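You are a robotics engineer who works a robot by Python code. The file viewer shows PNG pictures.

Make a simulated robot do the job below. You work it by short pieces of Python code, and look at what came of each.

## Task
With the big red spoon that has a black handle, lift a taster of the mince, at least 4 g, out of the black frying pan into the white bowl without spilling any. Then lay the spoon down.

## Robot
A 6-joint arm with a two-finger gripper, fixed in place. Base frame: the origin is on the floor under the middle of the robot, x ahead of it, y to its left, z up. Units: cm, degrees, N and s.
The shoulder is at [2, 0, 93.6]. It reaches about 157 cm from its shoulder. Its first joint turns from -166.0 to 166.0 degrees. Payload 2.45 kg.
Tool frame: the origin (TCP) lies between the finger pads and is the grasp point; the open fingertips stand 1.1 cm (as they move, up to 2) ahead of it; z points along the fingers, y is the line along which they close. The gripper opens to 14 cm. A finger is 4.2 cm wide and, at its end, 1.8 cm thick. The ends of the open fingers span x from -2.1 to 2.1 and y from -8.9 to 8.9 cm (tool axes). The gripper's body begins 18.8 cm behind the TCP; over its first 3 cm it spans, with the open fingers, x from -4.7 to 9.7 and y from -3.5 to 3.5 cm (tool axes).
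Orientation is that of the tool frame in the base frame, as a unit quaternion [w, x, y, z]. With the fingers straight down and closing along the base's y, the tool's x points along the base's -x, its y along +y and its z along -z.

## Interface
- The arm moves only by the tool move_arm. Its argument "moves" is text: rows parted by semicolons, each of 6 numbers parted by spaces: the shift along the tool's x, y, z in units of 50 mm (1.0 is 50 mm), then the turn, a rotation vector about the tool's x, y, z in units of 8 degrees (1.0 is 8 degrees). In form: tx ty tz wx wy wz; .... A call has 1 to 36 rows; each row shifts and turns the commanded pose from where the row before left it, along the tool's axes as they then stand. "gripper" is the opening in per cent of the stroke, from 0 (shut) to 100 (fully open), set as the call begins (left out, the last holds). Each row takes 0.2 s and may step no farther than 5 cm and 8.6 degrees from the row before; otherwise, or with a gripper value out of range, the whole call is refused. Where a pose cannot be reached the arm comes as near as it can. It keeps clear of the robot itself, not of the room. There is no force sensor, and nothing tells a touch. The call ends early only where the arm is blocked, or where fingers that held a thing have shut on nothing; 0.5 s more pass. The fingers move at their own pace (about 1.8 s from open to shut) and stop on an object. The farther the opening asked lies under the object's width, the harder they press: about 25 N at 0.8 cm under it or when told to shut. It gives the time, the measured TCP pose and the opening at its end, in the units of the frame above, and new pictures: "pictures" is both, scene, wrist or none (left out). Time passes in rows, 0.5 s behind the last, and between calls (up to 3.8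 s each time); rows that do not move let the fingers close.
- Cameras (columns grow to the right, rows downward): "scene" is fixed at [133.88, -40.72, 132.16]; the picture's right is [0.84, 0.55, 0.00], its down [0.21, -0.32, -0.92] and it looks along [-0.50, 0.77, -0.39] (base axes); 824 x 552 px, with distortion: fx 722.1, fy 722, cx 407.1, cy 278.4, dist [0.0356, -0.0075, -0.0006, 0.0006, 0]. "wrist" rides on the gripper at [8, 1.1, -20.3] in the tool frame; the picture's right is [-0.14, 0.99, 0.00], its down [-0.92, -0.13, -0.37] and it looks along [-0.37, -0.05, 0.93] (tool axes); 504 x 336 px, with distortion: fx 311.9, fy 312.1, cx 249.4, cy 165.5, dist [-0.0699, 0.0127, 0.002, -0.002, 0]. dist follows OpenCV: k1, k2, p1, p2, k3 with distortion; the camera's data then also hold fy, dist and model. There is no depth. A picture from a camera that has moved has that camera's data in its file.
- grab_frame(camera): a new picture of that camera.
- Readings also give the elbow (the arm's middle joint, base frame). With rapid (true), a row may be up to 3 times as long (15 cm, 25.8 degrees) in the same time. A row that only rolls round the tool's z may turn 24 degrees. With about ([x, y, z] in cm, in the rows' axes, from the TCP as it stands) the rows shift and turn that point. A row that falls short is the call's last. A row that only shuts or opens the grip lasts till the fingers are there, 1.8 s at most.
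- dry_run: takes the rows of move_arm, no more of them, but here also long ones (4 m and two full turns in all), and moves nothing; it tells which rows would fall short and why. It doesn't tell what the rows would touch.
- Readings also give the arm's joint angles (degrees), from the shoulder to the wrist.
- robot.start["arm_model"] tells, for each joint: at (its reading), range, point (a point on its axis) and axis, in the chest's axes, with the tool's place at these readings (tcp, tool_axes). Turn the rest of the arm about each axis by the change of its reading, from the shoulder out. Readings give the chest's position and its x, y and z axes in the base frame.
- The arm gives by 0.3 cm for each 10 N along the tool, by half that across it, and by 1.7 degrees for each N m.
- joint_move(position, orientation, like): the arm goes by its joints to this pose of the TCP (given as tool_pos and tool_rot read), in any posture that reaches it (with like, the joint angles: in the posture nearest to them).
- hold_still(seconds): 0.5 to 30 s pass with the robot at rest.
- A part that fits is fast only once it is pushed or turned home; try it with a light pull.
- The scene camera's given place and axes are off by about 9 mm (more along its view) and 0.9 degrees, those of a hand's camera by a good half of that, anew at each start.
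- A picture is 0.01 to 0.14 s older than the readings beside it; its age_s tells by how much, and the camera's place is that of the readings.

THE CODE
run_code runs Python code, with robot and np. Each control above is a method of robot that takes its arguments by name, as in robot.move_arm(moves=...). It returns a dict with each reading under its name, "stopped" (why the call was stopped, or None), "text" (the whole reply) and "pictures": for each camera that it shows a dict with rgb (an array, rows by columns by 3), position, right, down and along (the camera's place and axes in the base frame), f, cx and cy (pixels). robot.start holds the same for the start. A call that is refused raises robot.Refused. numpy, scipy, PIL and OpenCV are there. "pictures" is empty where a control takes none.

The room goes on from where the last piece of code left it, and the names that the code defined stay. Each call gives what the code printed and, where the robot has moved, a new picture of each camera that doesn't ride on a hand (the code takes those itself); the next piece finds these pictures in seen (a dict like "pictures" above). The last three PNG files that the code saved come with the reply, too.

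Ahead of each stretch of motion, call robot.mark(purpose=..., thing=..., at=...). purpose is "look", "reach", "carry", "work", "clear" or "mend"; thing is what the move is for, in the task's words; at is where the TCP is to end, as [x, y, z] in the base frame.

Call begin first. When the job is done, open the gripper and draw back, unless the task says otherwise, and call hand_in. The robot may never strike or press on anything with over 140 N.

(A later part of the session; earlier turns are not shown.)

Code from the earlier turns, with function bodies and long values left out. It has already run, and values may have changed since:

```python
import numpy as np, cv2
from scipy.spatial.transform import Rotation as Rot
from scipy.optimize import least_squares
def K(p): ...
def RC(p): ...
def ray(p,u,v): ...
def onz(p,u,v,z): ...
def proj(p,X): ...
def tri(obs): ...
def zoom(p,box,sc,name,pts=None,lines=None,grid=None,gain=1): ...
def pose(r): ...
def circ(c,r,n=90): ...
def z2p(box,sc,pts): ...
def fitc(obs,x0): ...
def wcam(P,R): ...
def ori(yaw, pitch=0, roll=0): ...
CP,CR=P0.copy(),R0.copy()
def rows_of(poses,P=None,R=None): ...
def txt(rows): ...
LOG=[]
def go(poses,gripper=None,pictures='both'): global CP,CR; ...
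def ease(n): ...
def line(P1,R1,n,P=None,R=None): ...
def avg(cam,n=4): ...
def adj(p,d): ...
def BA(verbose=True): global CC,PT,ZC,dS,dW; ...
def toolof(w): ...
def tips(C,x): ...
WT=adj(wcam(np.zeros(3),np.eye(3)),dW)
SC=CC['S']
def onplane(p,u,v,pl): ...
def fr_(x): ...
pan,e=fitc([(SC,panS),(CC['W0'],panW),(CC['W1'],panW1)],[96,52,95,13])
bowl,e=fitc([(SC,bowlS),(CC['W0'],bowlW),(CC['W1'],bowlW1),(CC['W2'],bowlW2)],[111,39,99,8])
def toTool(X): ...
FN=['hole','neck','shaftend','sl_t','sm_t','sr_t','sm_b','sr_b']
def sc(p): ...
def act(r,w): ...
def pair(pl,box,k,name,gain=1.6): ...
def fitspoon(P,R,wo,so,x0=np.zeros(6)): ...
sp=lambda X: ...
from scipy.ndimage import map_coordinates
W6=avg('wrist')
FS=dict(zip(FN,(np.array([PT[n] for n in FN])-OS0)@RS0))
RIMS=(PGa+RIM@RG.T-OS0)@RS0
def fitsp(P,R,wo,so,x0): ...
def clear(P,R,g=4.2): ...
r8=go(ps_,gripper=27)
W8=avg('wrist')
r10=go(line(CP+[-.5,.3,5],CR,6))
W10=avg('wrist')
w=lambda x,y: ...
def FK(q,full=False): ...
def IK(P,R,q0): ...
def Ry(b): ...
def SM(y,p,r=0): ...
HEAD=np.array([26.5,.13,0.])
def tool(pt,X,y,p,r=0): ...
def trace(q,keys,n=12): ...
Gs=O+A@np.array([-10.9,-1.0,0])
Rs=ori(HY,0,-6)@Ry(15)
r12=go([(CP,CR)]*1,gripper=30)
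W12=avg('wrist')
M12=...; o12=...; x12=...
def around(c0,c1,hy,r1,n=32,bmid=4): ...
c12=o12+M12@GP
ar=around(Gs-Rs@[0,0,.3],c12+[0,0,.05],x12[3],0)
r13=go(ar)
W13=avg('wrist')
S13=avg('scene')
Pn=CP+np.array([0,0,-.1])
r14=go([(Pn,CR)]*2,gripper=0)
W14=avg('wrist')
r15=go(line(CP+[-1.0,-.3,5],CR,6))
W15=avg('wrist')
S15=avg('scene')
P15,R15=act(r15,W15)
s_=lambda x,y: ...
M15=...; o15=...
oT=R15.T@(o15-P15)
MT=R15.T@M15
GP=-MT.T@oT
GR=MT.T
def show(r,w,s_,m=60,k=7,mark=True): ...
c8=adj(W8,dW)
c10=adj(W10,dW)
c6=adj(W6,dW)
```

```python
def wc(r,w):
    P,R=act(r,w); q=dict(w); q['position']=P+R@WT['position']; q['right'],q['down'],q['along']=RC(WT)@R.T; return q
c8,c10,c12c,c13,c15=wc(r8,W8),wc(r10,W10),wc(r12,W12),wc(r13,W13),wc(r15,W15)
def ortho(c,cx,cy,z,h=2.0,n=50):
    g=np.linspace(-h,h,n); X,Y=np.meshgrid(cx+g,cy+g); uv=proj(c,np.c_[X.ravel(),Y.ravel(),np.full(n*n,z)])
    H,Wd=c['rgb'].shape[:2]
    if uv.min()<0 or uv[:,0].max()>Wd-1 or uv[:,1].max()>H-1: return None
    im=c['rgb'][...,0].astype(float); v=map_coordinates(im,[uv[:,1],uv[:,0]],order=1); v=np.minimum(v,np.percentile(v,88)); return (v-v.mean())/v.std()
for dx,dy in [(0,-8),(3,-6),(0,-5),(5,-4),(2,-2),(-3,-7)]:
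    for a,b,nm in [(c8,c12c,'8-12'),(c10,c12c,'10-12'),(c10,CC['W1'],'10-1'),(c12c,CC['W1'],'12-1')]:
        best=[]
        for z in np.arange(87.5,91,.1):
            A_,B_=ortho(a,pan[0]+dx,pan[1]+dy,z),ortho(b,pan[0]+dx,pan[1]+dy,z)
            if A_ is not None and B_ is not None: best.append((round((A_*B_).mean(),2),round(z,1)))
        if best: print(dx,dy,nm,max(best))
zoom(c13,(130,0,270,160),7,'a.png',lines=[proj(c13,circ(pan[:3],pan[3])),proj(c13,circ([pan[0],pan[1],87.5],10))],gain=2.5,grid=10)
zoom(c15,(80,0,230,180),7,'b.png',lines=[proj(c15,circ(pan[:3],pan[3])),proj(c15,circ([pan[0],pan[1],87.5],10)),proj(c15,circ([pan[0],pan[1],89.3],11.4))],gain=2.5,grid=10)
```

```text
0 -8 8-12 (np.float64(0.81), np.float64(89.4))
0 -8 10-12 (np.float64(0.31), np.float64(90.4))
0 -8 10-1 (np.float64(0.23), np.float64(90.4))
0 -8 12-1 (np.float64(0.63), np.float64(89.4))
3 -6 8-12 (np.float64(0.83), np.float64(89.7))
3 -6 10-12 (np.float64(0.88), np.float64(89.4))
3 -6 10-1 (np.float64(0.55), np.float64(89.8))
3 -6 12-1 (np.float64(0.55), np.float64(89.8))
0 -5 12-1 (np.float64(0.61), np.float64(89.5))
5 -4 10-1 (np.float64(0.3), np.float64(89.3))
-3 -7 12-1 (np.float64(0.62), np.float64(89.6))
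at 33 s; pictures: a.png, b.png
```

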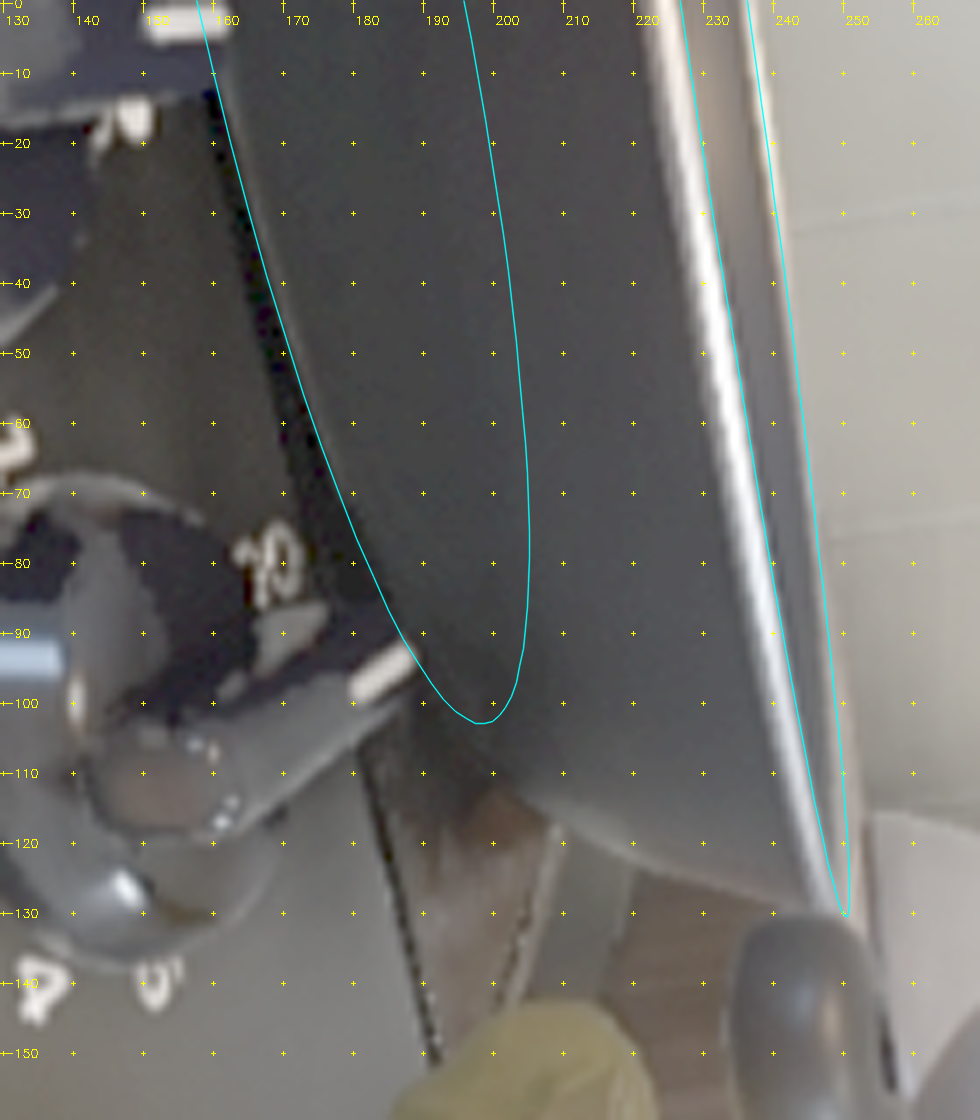

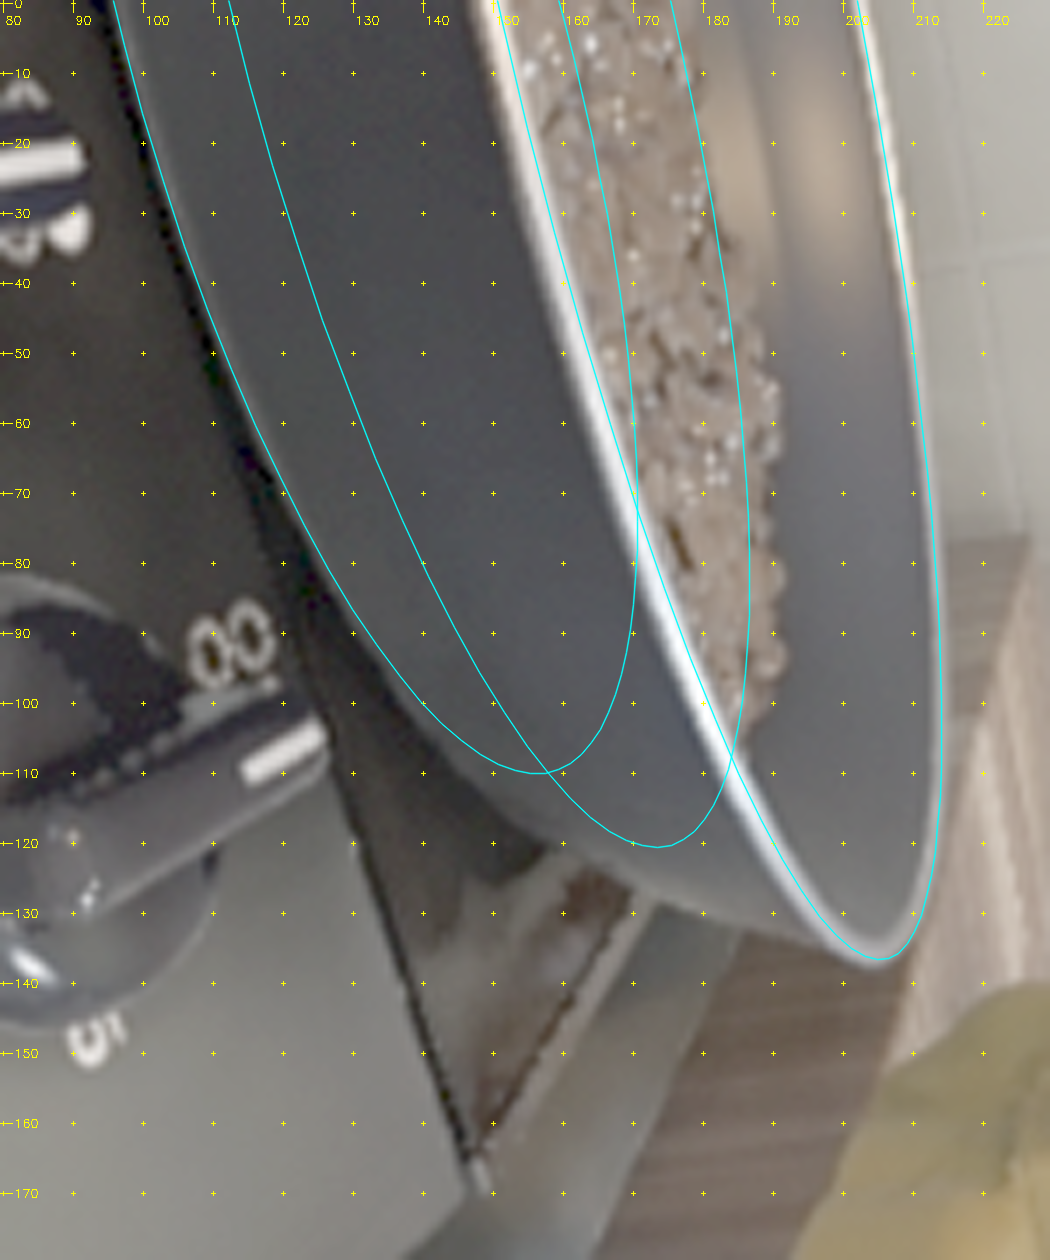

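```python
TIP=FS['tip'].copy()
# sample points of the spoon's underside, in its own frame
UND=[]
for rr in np.linspace(0,1,11):
    for t in np.linspace(0,2*np.pi,32,endpoint=False):
        s0=26.52+5.03*rr*np.cos(t); UND.append([s0,.13+3.3*rr*np.sin(t),.67+.084*(s0-26.52)-1.33*(1-rr*rr)-.18])
UND=np.array(UND); SH=np.array([[s0,0,-.2] for s0 in np.arange(11,22,.25)]+[[s0,y,z] for s0 in np.arange(-1,11.1,.5) for y,z in((0,-.75),(1.2,0),(-1.2,0))])
FING=np.array([[x,y,z] for x in(-2.1,2.1) for y in(-3.2,3.2) for z in np.arange(2,-19,-1.5)]+[[x,y,z] for x in(-4.7,9.7) for y in(-3.5,3.5) for z in(-18.8,-22)])
def seg(X,a,b):
    a,b=np.array(a),np.array(b); t=np.clip((X-a)@(b-a)/((b-a)@(b-a)),0,1); return np.linalg.norm(X-a-t[:,None]*(b-a),axis=1)
def chk(P,R):
    o=P+R@oT; M=R@MT; U=o+UND@M.T; X=np.vstack([U,o+SH@M.T,P+FING@R.T])
    rb=np.linalg.norm(X[:,:2]-bowl[:2],axis=1); rp=np.linalg.norm(X[:,:2]-pan[:2],axis=1)
    Q=np.c_[rb,X[:,2]]; prof=[(7.4,98.95),(6.9,96.8),(5.6,94.7),(3.,93),(0,92.9)]
    db=min(seg(Q,a,b).min() for a,b in zip(prof,prof[1:]))-.2
    Q=np.c_[rp,X[:,2]]; prof=[(13.6,92.6),(12.3,89.7),(11,88.3)]
    dp=min(seg(Q,a,b).min() for a,b in zip(prof,prof[1:]))-.2
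    dh=min(seg(X,[84.4,62.3,92],[79,66,94.3]).min(),seg(X,[79,66,94.3],[70,72,95]).min())-1.4
    return np.array([db,dp,dh,U[:,2].min(),(P+FING@R.T)[:,2].min()])
def spoon_now():
    o=CP+CR@oT; M=CR@MT; return o,M,Rot.from_matrix(M).as_euler('ZYX',degrees=True)
def bez(C,t):
    C=[np.array(c,float) for c in C]
    while len(C)>1: C=[a+(b-a)*t for a,b in zip(C,C[1:])]
    return C[0]
def report(ps_,step=1):
    q=np.array(LOG[-1]['joint angles'])
    for i,(p,R) in enumerate(ps_):
        q,_=IK(p,R,q)
        if i%step==0 or i==len(ps_)-1: print(i,'tip',(p+R@(oT+MT@TIP)).round(1),'q',q.round(0),'bowl,pan,handle,low,fing',chk(p,R).round(2))
hs=-5; U_=np.array([np.cos(np.radians(hs)),np.sin(np.radians(hs)),0]); C_=np.r_[pan[:2],0]
o,M,e=spoon_now(); t0=o+M@TIP; t1=C_-6*U_+[0,0,93]
carry=[]
for u in ease(22):
    X=bez([t0,t0+[-6,1,7],[101,34,106],t1+[-2,-1,9],t1],u)
    v=np.clip((u-.3)/.7,0,1); v=v*v*(3-2*v)
    carry.append(tool(TIP,X,e[0]+(hs-e[0])*u,e[1]+(38-e[1])*v,e[2]*(1-u)))
report(carry)
rows=rows_of(carry); print(np.linalg.norm(rows[:,:3],axis=1).max(),np.linalg.norm(rows[:,3:],axis=1).max())
print(robot.dry_run(moves=txt(rows))['text'])
```

```text
0 tip [117.4  21.8  98.8] q [-13.  35.   0. 127. 154.  73. -82.] bowl,pan,handle,low,fing [ 3.29  3.85 23.98 96.84 94.38]
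1 tip [117.   21.9  99.2] q [-13.  34.   0. 127. 153.  73. -82.] bowl,pan,handle,low,fing [ 3.21  4.23 23.96 97.25 94.81]
2 tip [116.4  22.1  99.8] q [-13.  33.   0. 128. 152.  73. -81.] bowl,pan,handle,low,fing [ 3.16  4.82 23.9  97.89 95.48]
3 tip [115.4  22.5 100.6] q [-13.  32.   0. 128. 152.  72. -81.] bowl,pan,handle,low,fing [ 3.17  5.58 23.74 98.68 96.31]
4 tip [114.2  23.1 101.5] q [-13.  31.   0. 130. 151.  72. -81.] bowl,pan,handle,low,fing [ 3.33  6.44 23.43 99.54 97.24]
5 tip [112.6  24.2 102.3] q [-14.  30.   0. 131. 150.  72. -81.] bowl,pan,handle,low,fing [  3.63   7.33  22.91 100.39  98.15]
6 tip [110.7  25.8 103.1] q [-14.  28.   0. 132. 149.  72. -81.] bowl,pan,handle,low,fing [  3.9    8.21  22.16 101.13  98.88]
7 tip [108.5  27.8 103.6] q [-16.  27.   0. 134. 149.  72. -81.] bowl,pan,handle,low,fing [  4.17   9.09  21.24 101.69  99.42]
8 tip [106.   30.4 103.9] q [-18.  25.   0. 136. 150.  71. -81.] bowl,pan,handle,low,fing [  4.54  10.02  20.4  102.07 100.1 ]
9 tip [103.3  33.5 104. ] q [-20.  22.   0. 137. 150.  68. -78.] bowl,pan,handle,low,fing [  5.1   10.82  20.12 102.33 101.34]
10 tip [100.6  36.8 103.6] q [-23.  19.   0. 137. 150.  63. -73.] bowl,pan,handle,low,fing [  5.92   9.92  20.   102.39 102.96]
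11 tip [ 98.   40.3 103. ] q [-25.  16.   0. 136. 148.  57. -66.] bowl,pan,handle,low,fing [  7.7    9.36  20.09 102.16 104.75]
12 tip [ 95.6  43.7 102.1] q [-27.  13.   0. 135. 145.  51. -57.] bowl,pan,handle,low,fing [ 10.21   9.08  17.62 101.61 106.44]
13 tip [ 93.5  46.8 101. ] q [-29.  11.   0. 133. 141.  46. -48.] bowl,pan,handle,low,fing [ 12.93   8.82  14.71 100.71 107.78]
14 tip [91.8 49.5 99.7] q [-30.  11.   0. 131. 136.  43. -39.] bowl,pan,handle,low,fing [ 15.42   8.21  12.02  99.53 108.61]
15 tip [90.7 51.7 98.3] q [-30.  11.   0. 129. 131.  42. -31.] bowl,pan,handle,low,fing [ 17.47   7.19   9.64  98.18 108.88]
16 tip [89.9 53.2 97. ] q [-30.  11.   0. 128. 127.  41. -26.] bowl,pan,handle,low,fing [ 18.96   6.01   7.64  96.8  108.66]
17 tip [89.6 54.2 95.7] q [-30.  12.   0. 127. 124.  41. -23.] bowl,pan,handle,low,fing [ 19.93   4.9    6.07  95.52 108.09]
18 tip [89.5 54.8 94.6] q [-30.  13.   0. 126. 122.  42. -21.] bowl,pan,handle,low,fing [ 20.49   3.98   4.93  94.42 107.36]
19 tip [89.5 55.1 93.7] q [-30.  13.   0. 126. 121.  43. -21.] bowl,pan,handle,low,fing [ 20.77   3.33   4.2   93.57 106.65]
20 tip [89.6 55.2 93.2] q [-29.  14.   0. 126. 121.  43. -21.] bowl,pan,handle,low,fing [ 20.87   2.96   3.82  93.04 106.15]
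21 tip [89.7 55.2 93. ] q [-29.  14.   0. 126. 121.  43. -21.] bowl,pan,handle,low,fing [ 20.89   2.84   3.71  92.86 105.97]
0.8419188358549087 0.7245666811988678
every row is in reach
at 33 s; pictures: scene
```

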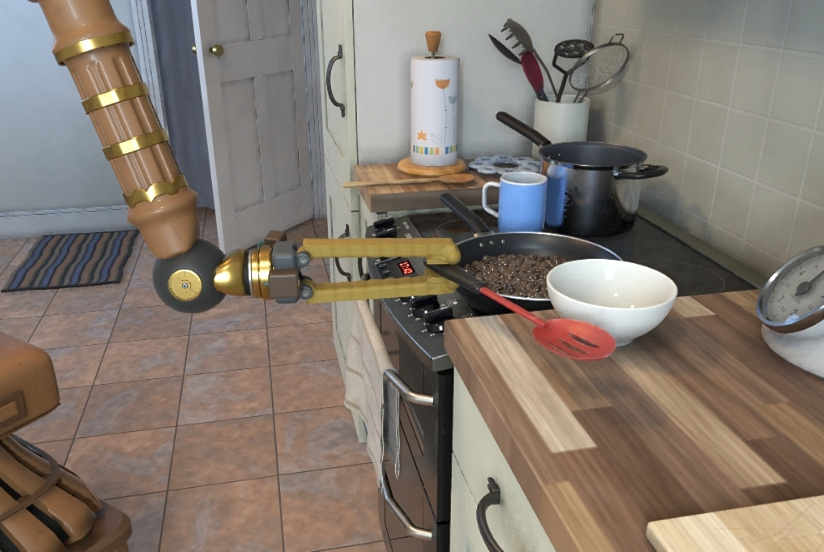

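```python
robot.mark(purpose='carry',thing='big red spoon to the mince in the frying pan',at=[round(float(v),1) for v in carry[-1][0]])
r16=go(carry)
W16=avg('wrist');S16=avg('scene')
show(r16,W16,S16)
```

```text
t 37.3 stopped None pos [ 65.87  57.69 110.32] err [-0.15  0.08  0.07] roterr [-0.05  0.23  0.34] grip 1.38 q [-29.4, 14.1, 0.0, 126.3, 120.9, 43.4, -20.7]
tip [89.39 55.38 92.98] head [84.77 55.8  95.24] ypr [-4.84 38.24  0.22]
at 37 s; pictures: scene, a.png, b.png
```

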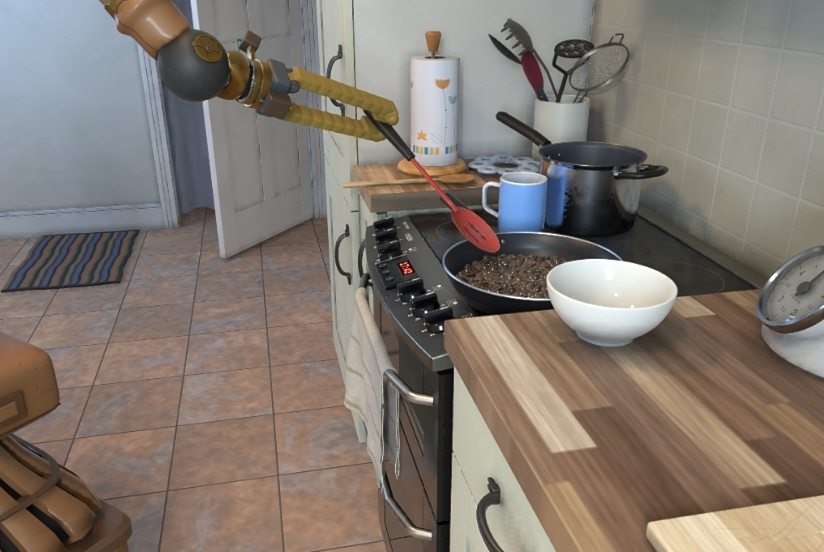

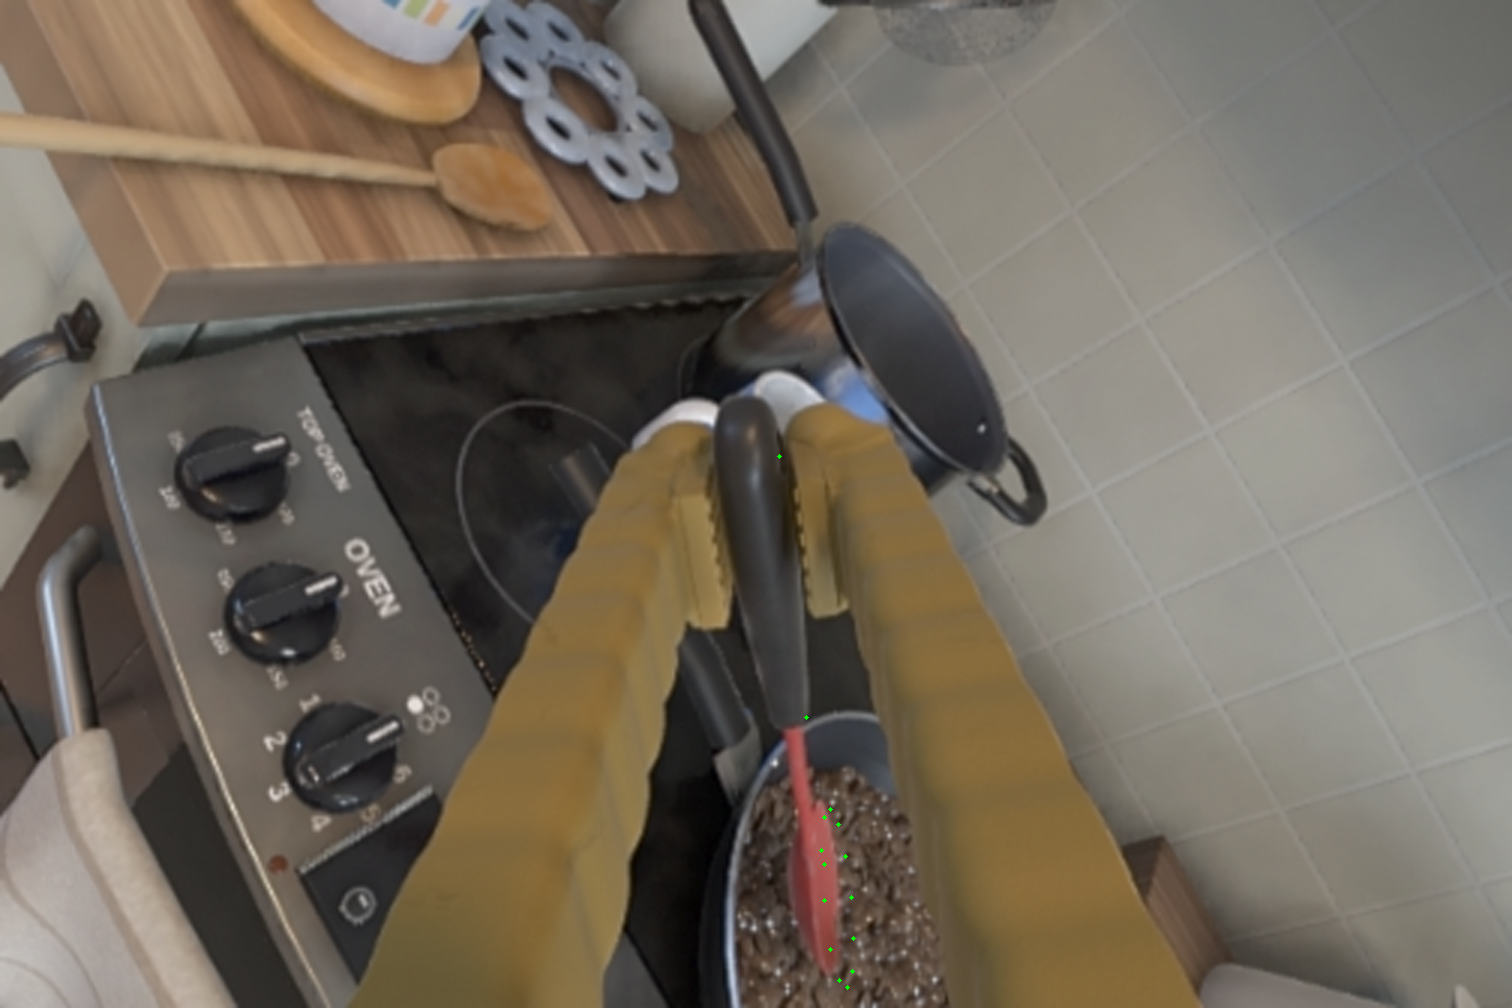

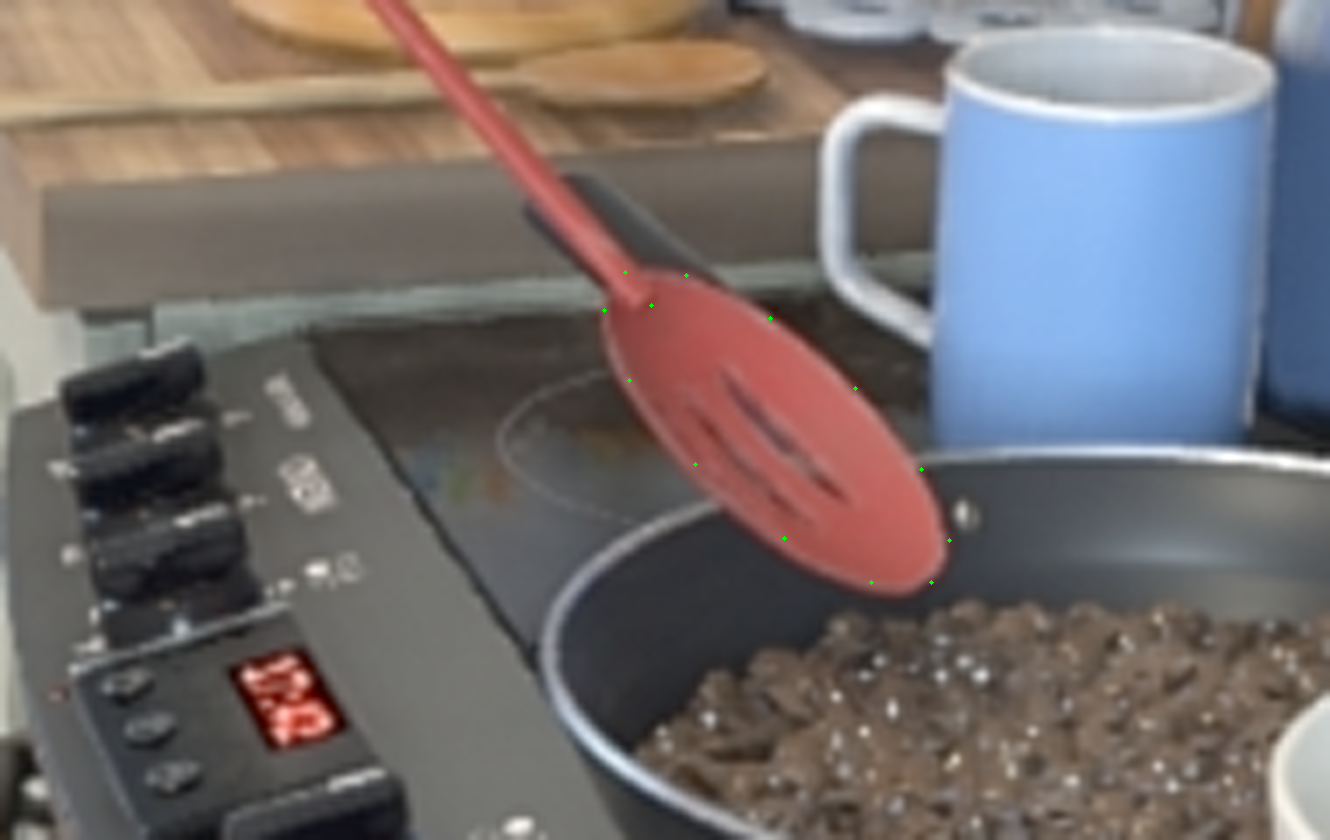

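```python
def redmask(p,k=4):
    im=cv2.resize(p['rgb'].astype(np.float32),None,fx=k,fy=k,interpolation=cv2.INTER_CUBIC)
    return (im[...,0]-im[...,1]-np.maximum(im[...,1]-im[...,2],0))>28
def support(p,model_uv,dirs,k=4,pad=9):
    m=redmask(p,k); h=np.zeros(m.shape,np.uint8); cv2.fillConvexPoly(h,cv2.convexHull(((model_uv+.5)*k).astype(np.int32)),1)
    h=cv2.dilate(h,np.ones((2*pad*k+1,)*2,np.uint8)); m=cv2.morphologyEx((m&(h>0)).astype(np.uint8),cv2.MORPH_OPEN,np.ones((5,5),np.uint8))
    y,x=np.nonzero(m); uv=(np.c_[x,y]+.5)/k-.5; return (uv@dirs.T).max(0)
HULL=np.vstack([UND,RIMS])
def dirs_for(uv_head,uv_neck,lim=115):
    d=uv_head-uv_neck; a=np.arctan2(d[1],d[0])+np.radians(np.linspace(-lim,lim,17)); return np.c_[np.cos(a),np.sin(a)]
def inhand(r,w,s_,use_scene=True):
    P,R=act(r,w); piv=np.array([2.2,0,0])
    def T(x):
        M=MT@SM(*x[:3]); return oT+MT@piv-M@piv+MT@np.array([x[3],0,0]),M
    def pw(x,X): o,M=T(x); return proj(WT,o+X@M.T)
    def psn(x,X): o,M=T(x); return proj(SC,P+x[4:7]+(o+X@M.T)@R.T)
    z=np.zeros(7); two=np.array([HEAD,FS['neck']])
    dw=dirs_for(*pw(z,two)); ds=dirs_for(*psn(z,two)); sw=support(w,pw(z,HULL),dw); ss=support(s_,psn(z,HULL),ds) if use_scene else None
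    f=lambda x:np.r_[((pw(x,HULL)@dw.T).max(0)-sw)/1.5,(((psn(x,HULL)@ds.T).max(0)-ss)/1.5 if use_scene else []),x/[5,3,2,.3,.2,.2,.2]]
    res=least_squares(f,z,loss='soft_l1'); o,M=T(res.x)
    print('d yaw,pitch,roll,slide',res.x[:4],'hand off',res.x[4:],'rms',np.std(res.fun[:-7])*1.5,'tip',P+res.x[4:]+R@(o+M@TIP),'tip by command',CP+CR@(o+M@TIP)); return o,M
inhand(r15,W15,S15)
o_,M_=inhand(r16,W16,S16)
c16=wc(r16,W16)
print(tri([(c16,138.3,235),(SC,410,249)]),tri([(c16,100.3,112),(SC,407.5,214.3)]),tri([(c16,55,90),(SC,369.7,194)]))
zoom(c16,(210,200,340,336),8,'a.png',lines=[proj(c16,circ(pan[:3],pan[3]))],pts=proj(WT,o_+RIMS[::3]@M_.T),gain=1.4)
pair([W15,W16],(190,110,320,336),5,'b.png',1.3)
```

```text
d yaw,pitch,roll,slide [ 0.77  0.24  1.45 -0.18] hand off [-0.05 -0.06 -0.07] rms 1.5899123051957504 tip [117.49  21.96  98.53] tip by command [89.47 55.61 93.02]
d yaw,pitch,roll,slide [ 1.27  1.24  1.32 -0.13] hand off [0.02 0.02 0.08] rms 1.1948043826109367 tip [88.98 56.07 92.64] tip by command [89.22 55.89 92.58]
(array([68.79, 62.28, 86.98]), [array([ 0.1, -0. ]), array([-0.,  0.])]) (array([58.77, 77.07, 87.87]), [array([-0.4,  0.2]), array([ 0.2, -0.2])]) (array([52.81, 72.4 , 92.31]), [array([-0.3,  0.1]), array([ 0.1, -0.1])])
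at 37 s; pictures: a.png, b.png
```

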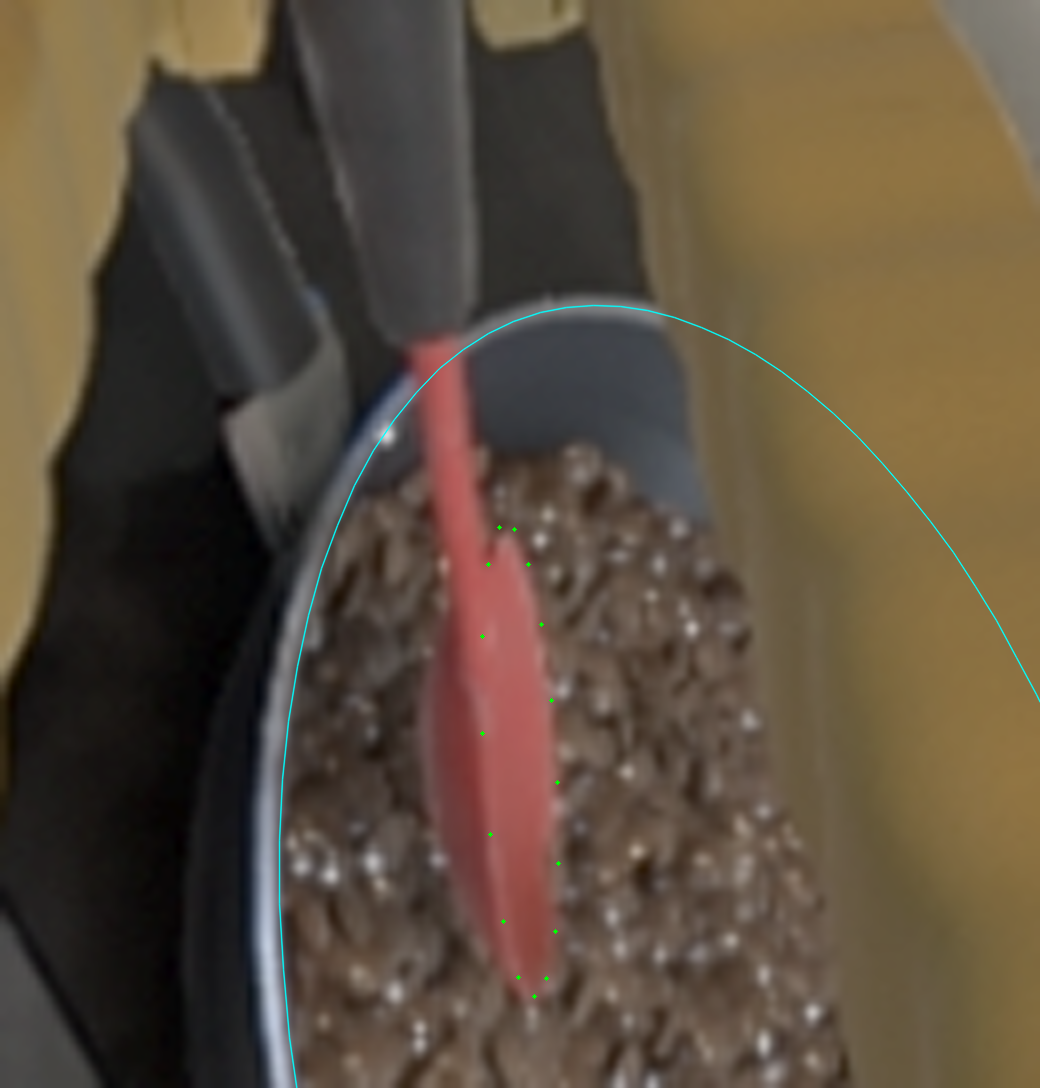

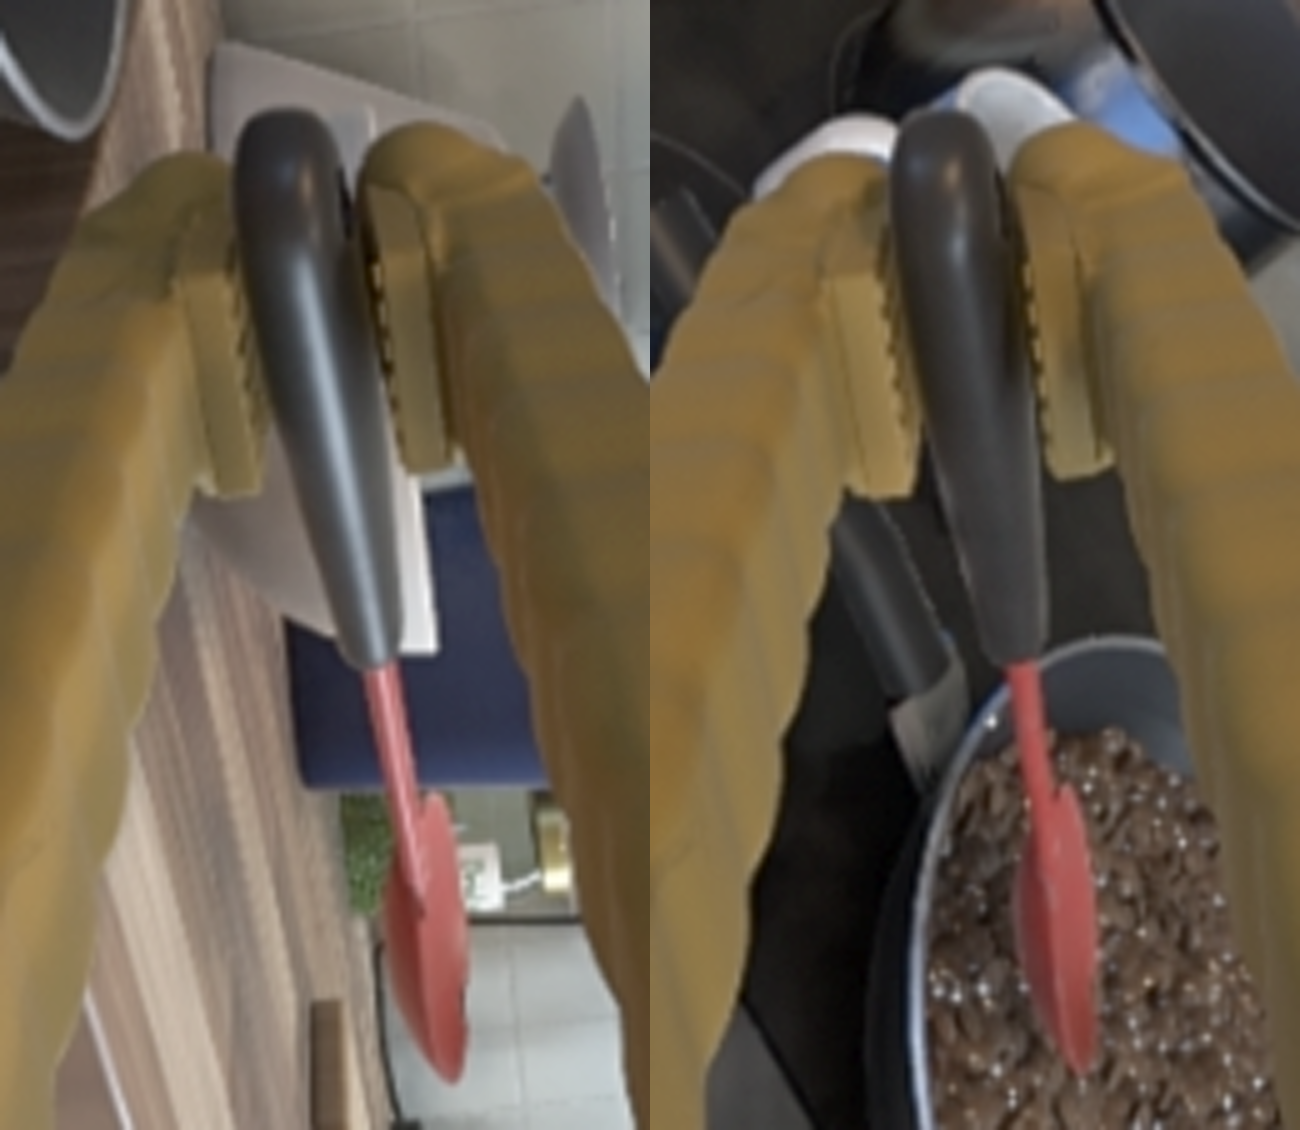

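```python
from scipy.interpolate import PchipInterpolator as PC
def setgrip(o,M):
    global oT,MT,GP,GR
    oT,MT=o,M; GP=-MT.T@oT; GR=MT.T
setgrip(o_,M_)
V_=np.array([-U_[1],U_[0],0])
def state():
    o,M,e=spoon_now(); t=o+M@TIP; return np.array([(t-C_)@U_,(t-C_)@V_,(o+UND@M.T)[:,2].min(),*e])
def sc_pose(k):
    a,b,low,y,p,r=k; M=SM(y,p,r); z=low-((UND-TIP)@M.T)[:,2].min()
    return tool(TIP,C_+a*U_+b*V_+[0,0,z],y,p,r)
def spline(ts,ks,fn):
    ks=np.array(ks,float); f=PC(np.r_[-1,ts,ts[-1]+1],np.vstack([ks[0],ks,ks[-1]])); return [fn(f(i)) for i in range(1,ts[-1]+1)]
k0=state(); print(k0)
y_=k0[3]; r_=k0[5]
sc1=spline([0,6,10,19],[k0,[-4.2,.4,89.6,y_,39,r_],[-2.3,.2,88.25,y_,37,r_-.3],[2,0,88.2,y_,32,r_-.8]],sc_pose)
report(sc1)
assert min(chk(*p)[1] for p in sc1)>.6
robot.mark(purpose='work',thing='scoop mince in the frying pan with the spoon',at=[round(float(v),1) for v in sc1[-1][0]])
r17=go(sc1)
W17=avg('wrist');S17=avg('scene')
show(r17,W17,S17)
```

```text
[-6.49  0.62 92.43 -3.36 39.23  2.33]
0 tip [89.3 55.9 92.4] q [-29.  14.   0. 126. 121.  43. -21.] bowl,pan,handle,low,fing [ 21.63   2.27   2.96  92.28 105.82]
1 tip [89.6 55.8 92. ] q [-29.  15.   0. 126. 121.  44. -21.] bowl,pan,handle,low,fing [ 21.46   2.14   2.84  91.87 105.4 ]
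2 tip [90.  55.7 91.5] q [-29.  15.   0. 126. 121.  44. -22.] bowl,pan,handle,low,fing [ 21.21   2.01   2.69  91.31 104.83]
3 tip [90.5 55.6 90.8] q [-29.  16.   0. 126. 122.  45. -23.] bowl,pan,handle,low,fing [ 20.93   1.93   2.6   90.68 104.18]
4 tip [91.  55.6 90.2] q [-28.  17.   0. 126. 122.  45. -23.] bowl,pan,handle,low,fing [ 20.66   1.92   2.58  90.08 103.56]
5 tip [91.5 55.5 89.7] q [-28.  17.   0. 126. 122.  45. -24.] bowl,pan,handle,low,fing [ 20.4    1.99   2.64  89.6  103.05]
6 tip [91.9 55.4 89.3] q [-28.  18.   0. 126. 122.  46. -25.] bowl,pan,handle,low,fing [ 20.16   2.09   2.73  89.17 102.51]
7 tip [92.4 55.3 88.9] q [-28.  18.   0. 126. 123.  46. -26.] bowl,pan,handle,low,fing [ 19.92   1.98   2.91  88.74 101.87]
8 tip [92.9 55.2 88.5] q [-27.  19.   0. 126. 123.  47. -28.] bowl,pan,handle,low,fing [ 19.64   1.89   3.08  88.39 101.27]
9 tip [93.4 55.1 88.4] q [-27.  19.   0. 126. 124.  47. -29.] bowl,pan,handle,low,fing [ 19.31   1.95   3.33  88.25 100.88]
10 tip [93.9 55.  88.4] q [-27.  20.   0. 126. 124.  47. -30.] bowl,pan,handle,low,fing [ 18.9    2.14   3.64  88.24 100.63]
11 tip [94.5 54.9 88.4] q [-27.  20.   0. 126. 124.  48. -31.] bowl,pan,handle,low,fing [ 18.44   2.33   3.97  88.23 100.34]
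12 tip [95.1 54.9 88.4] q [-27.  20.   0. 126. 125.  48. -32.] bowl,pan,handle,low,fing [ 17.96   2.53   4.34  88.22 100.02]
13 tip [95.7 54.8 88.4] q [-27.  21.   0. 126. 125.  48. -33.] bowl,pan,handle,low,fing [17.49  2.71  4.74 88.21 99.71]
14 tip [96.3 54.7 88.4] q [-26.  21.   0. 126. 126.  49. -34.] bowl,pan,handle,low,fing [17.05  2.87  5.15 88.21 99.41]
15 tip [96.8 54.6 88.4] q [-26.  22.   0. 125. 126.  49. -35.] bowl,pan,handle,low,fing [16.67  3.    5.49 88.2  99.14]
16 tip [97.2 54.6 88.4] q [-26.  22.   0. 125. 126.  49. -36.] bowl,pan,handle,low,fing [16.37  3.09  5.76 88.2  98.92]
17 tip [97.5 54.5 88.4] q [-26.  22.   0. 125. 126.  49. -37.] bowl,pan,handle,low,fing [16.17  3.15  5.95 88.2  98.78]
18 tip [97.6 54.5 88.4] q [-26.  22.   0. 125. 126.  49. -37.] bowl,pan,handle,low,fing [16.1   3.17  6.02 88.2  98.73]
t 41.5 stopped None pos [ 72.36  56.36 102.95] err [-0.02  0.   -0.01] roterr [-0.    0.04 -0.12] grip 1.38 q [-26.1, 22.3, 0.0, 125.1, 126.3, 49.4, -36.9]
tip [97.57 54.59 88.4 ] head [92.72 54.92 90.14] ypr [-3.31 31.94  1.47]
at 43 s; pictures: scene, a.png, b.png
```

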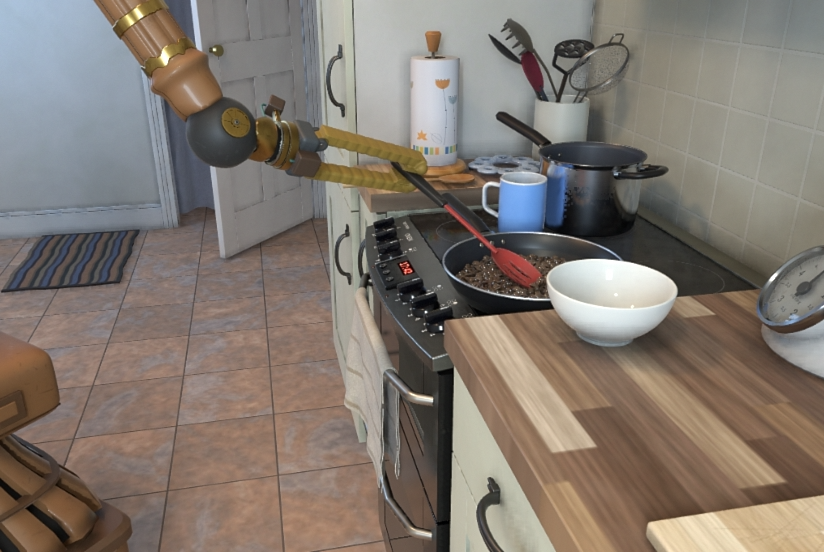

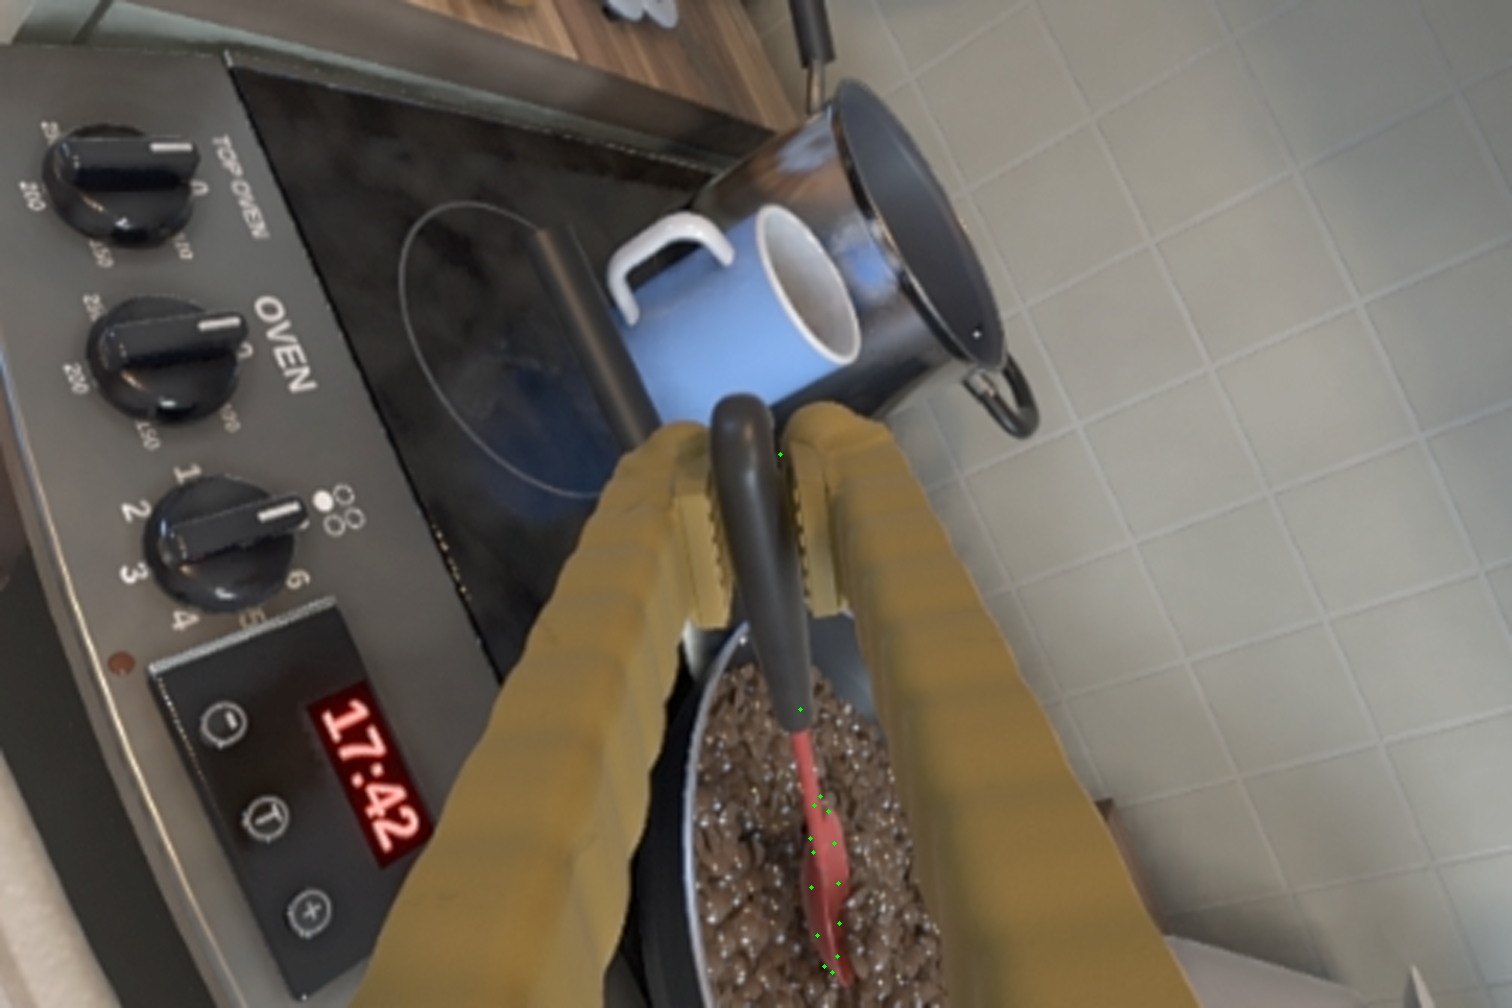

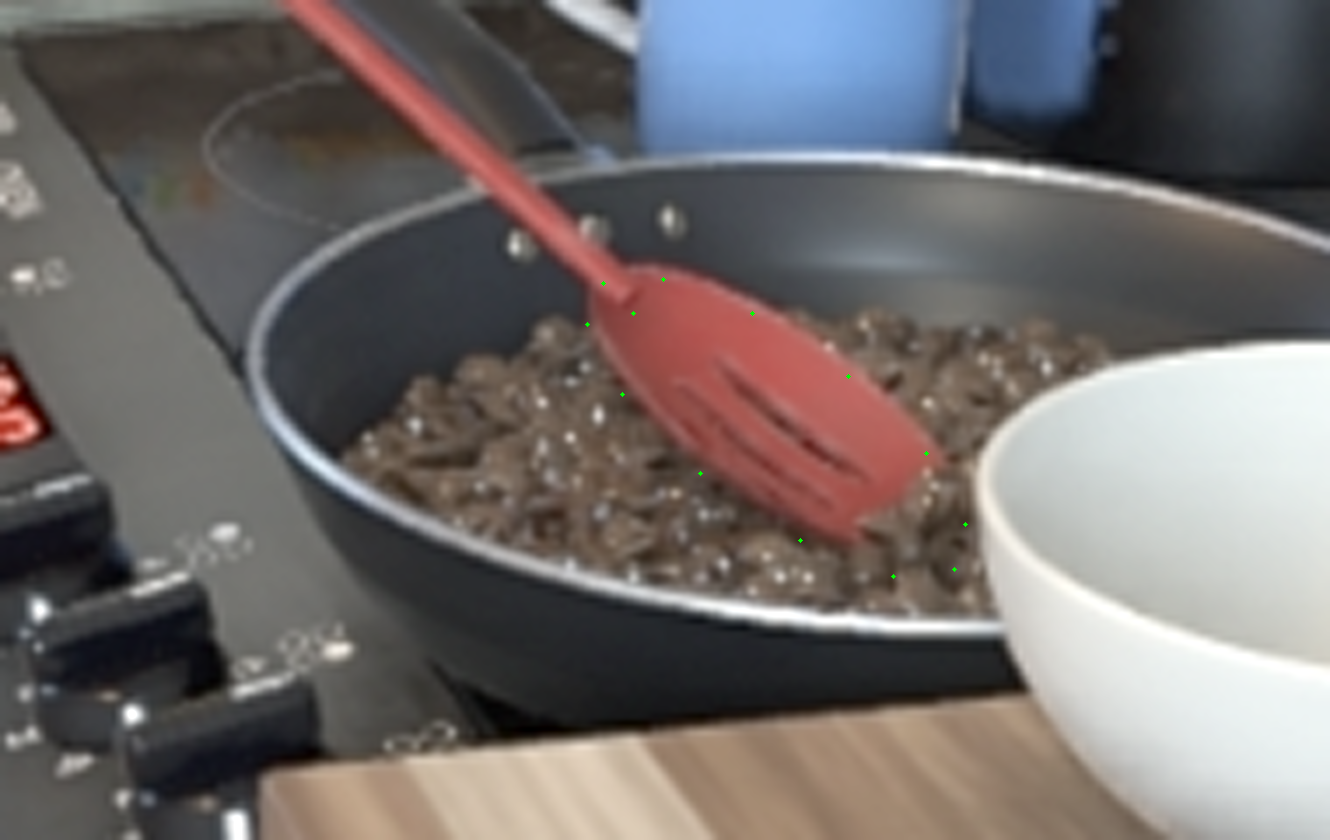

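```python
W17=avg('wrist');S17=avg('scene')
pair([W16,W17],(235,225,315,336),9,'a.png',1.5)
pair([S16,S17],(470,230,570,305),8,'b.png',1.5)
pair([W14,W17],(190,110,320,336),5,'c.png',1.3)
```

```text
at 47 s; pictures: a.png, b.png, c.png
```

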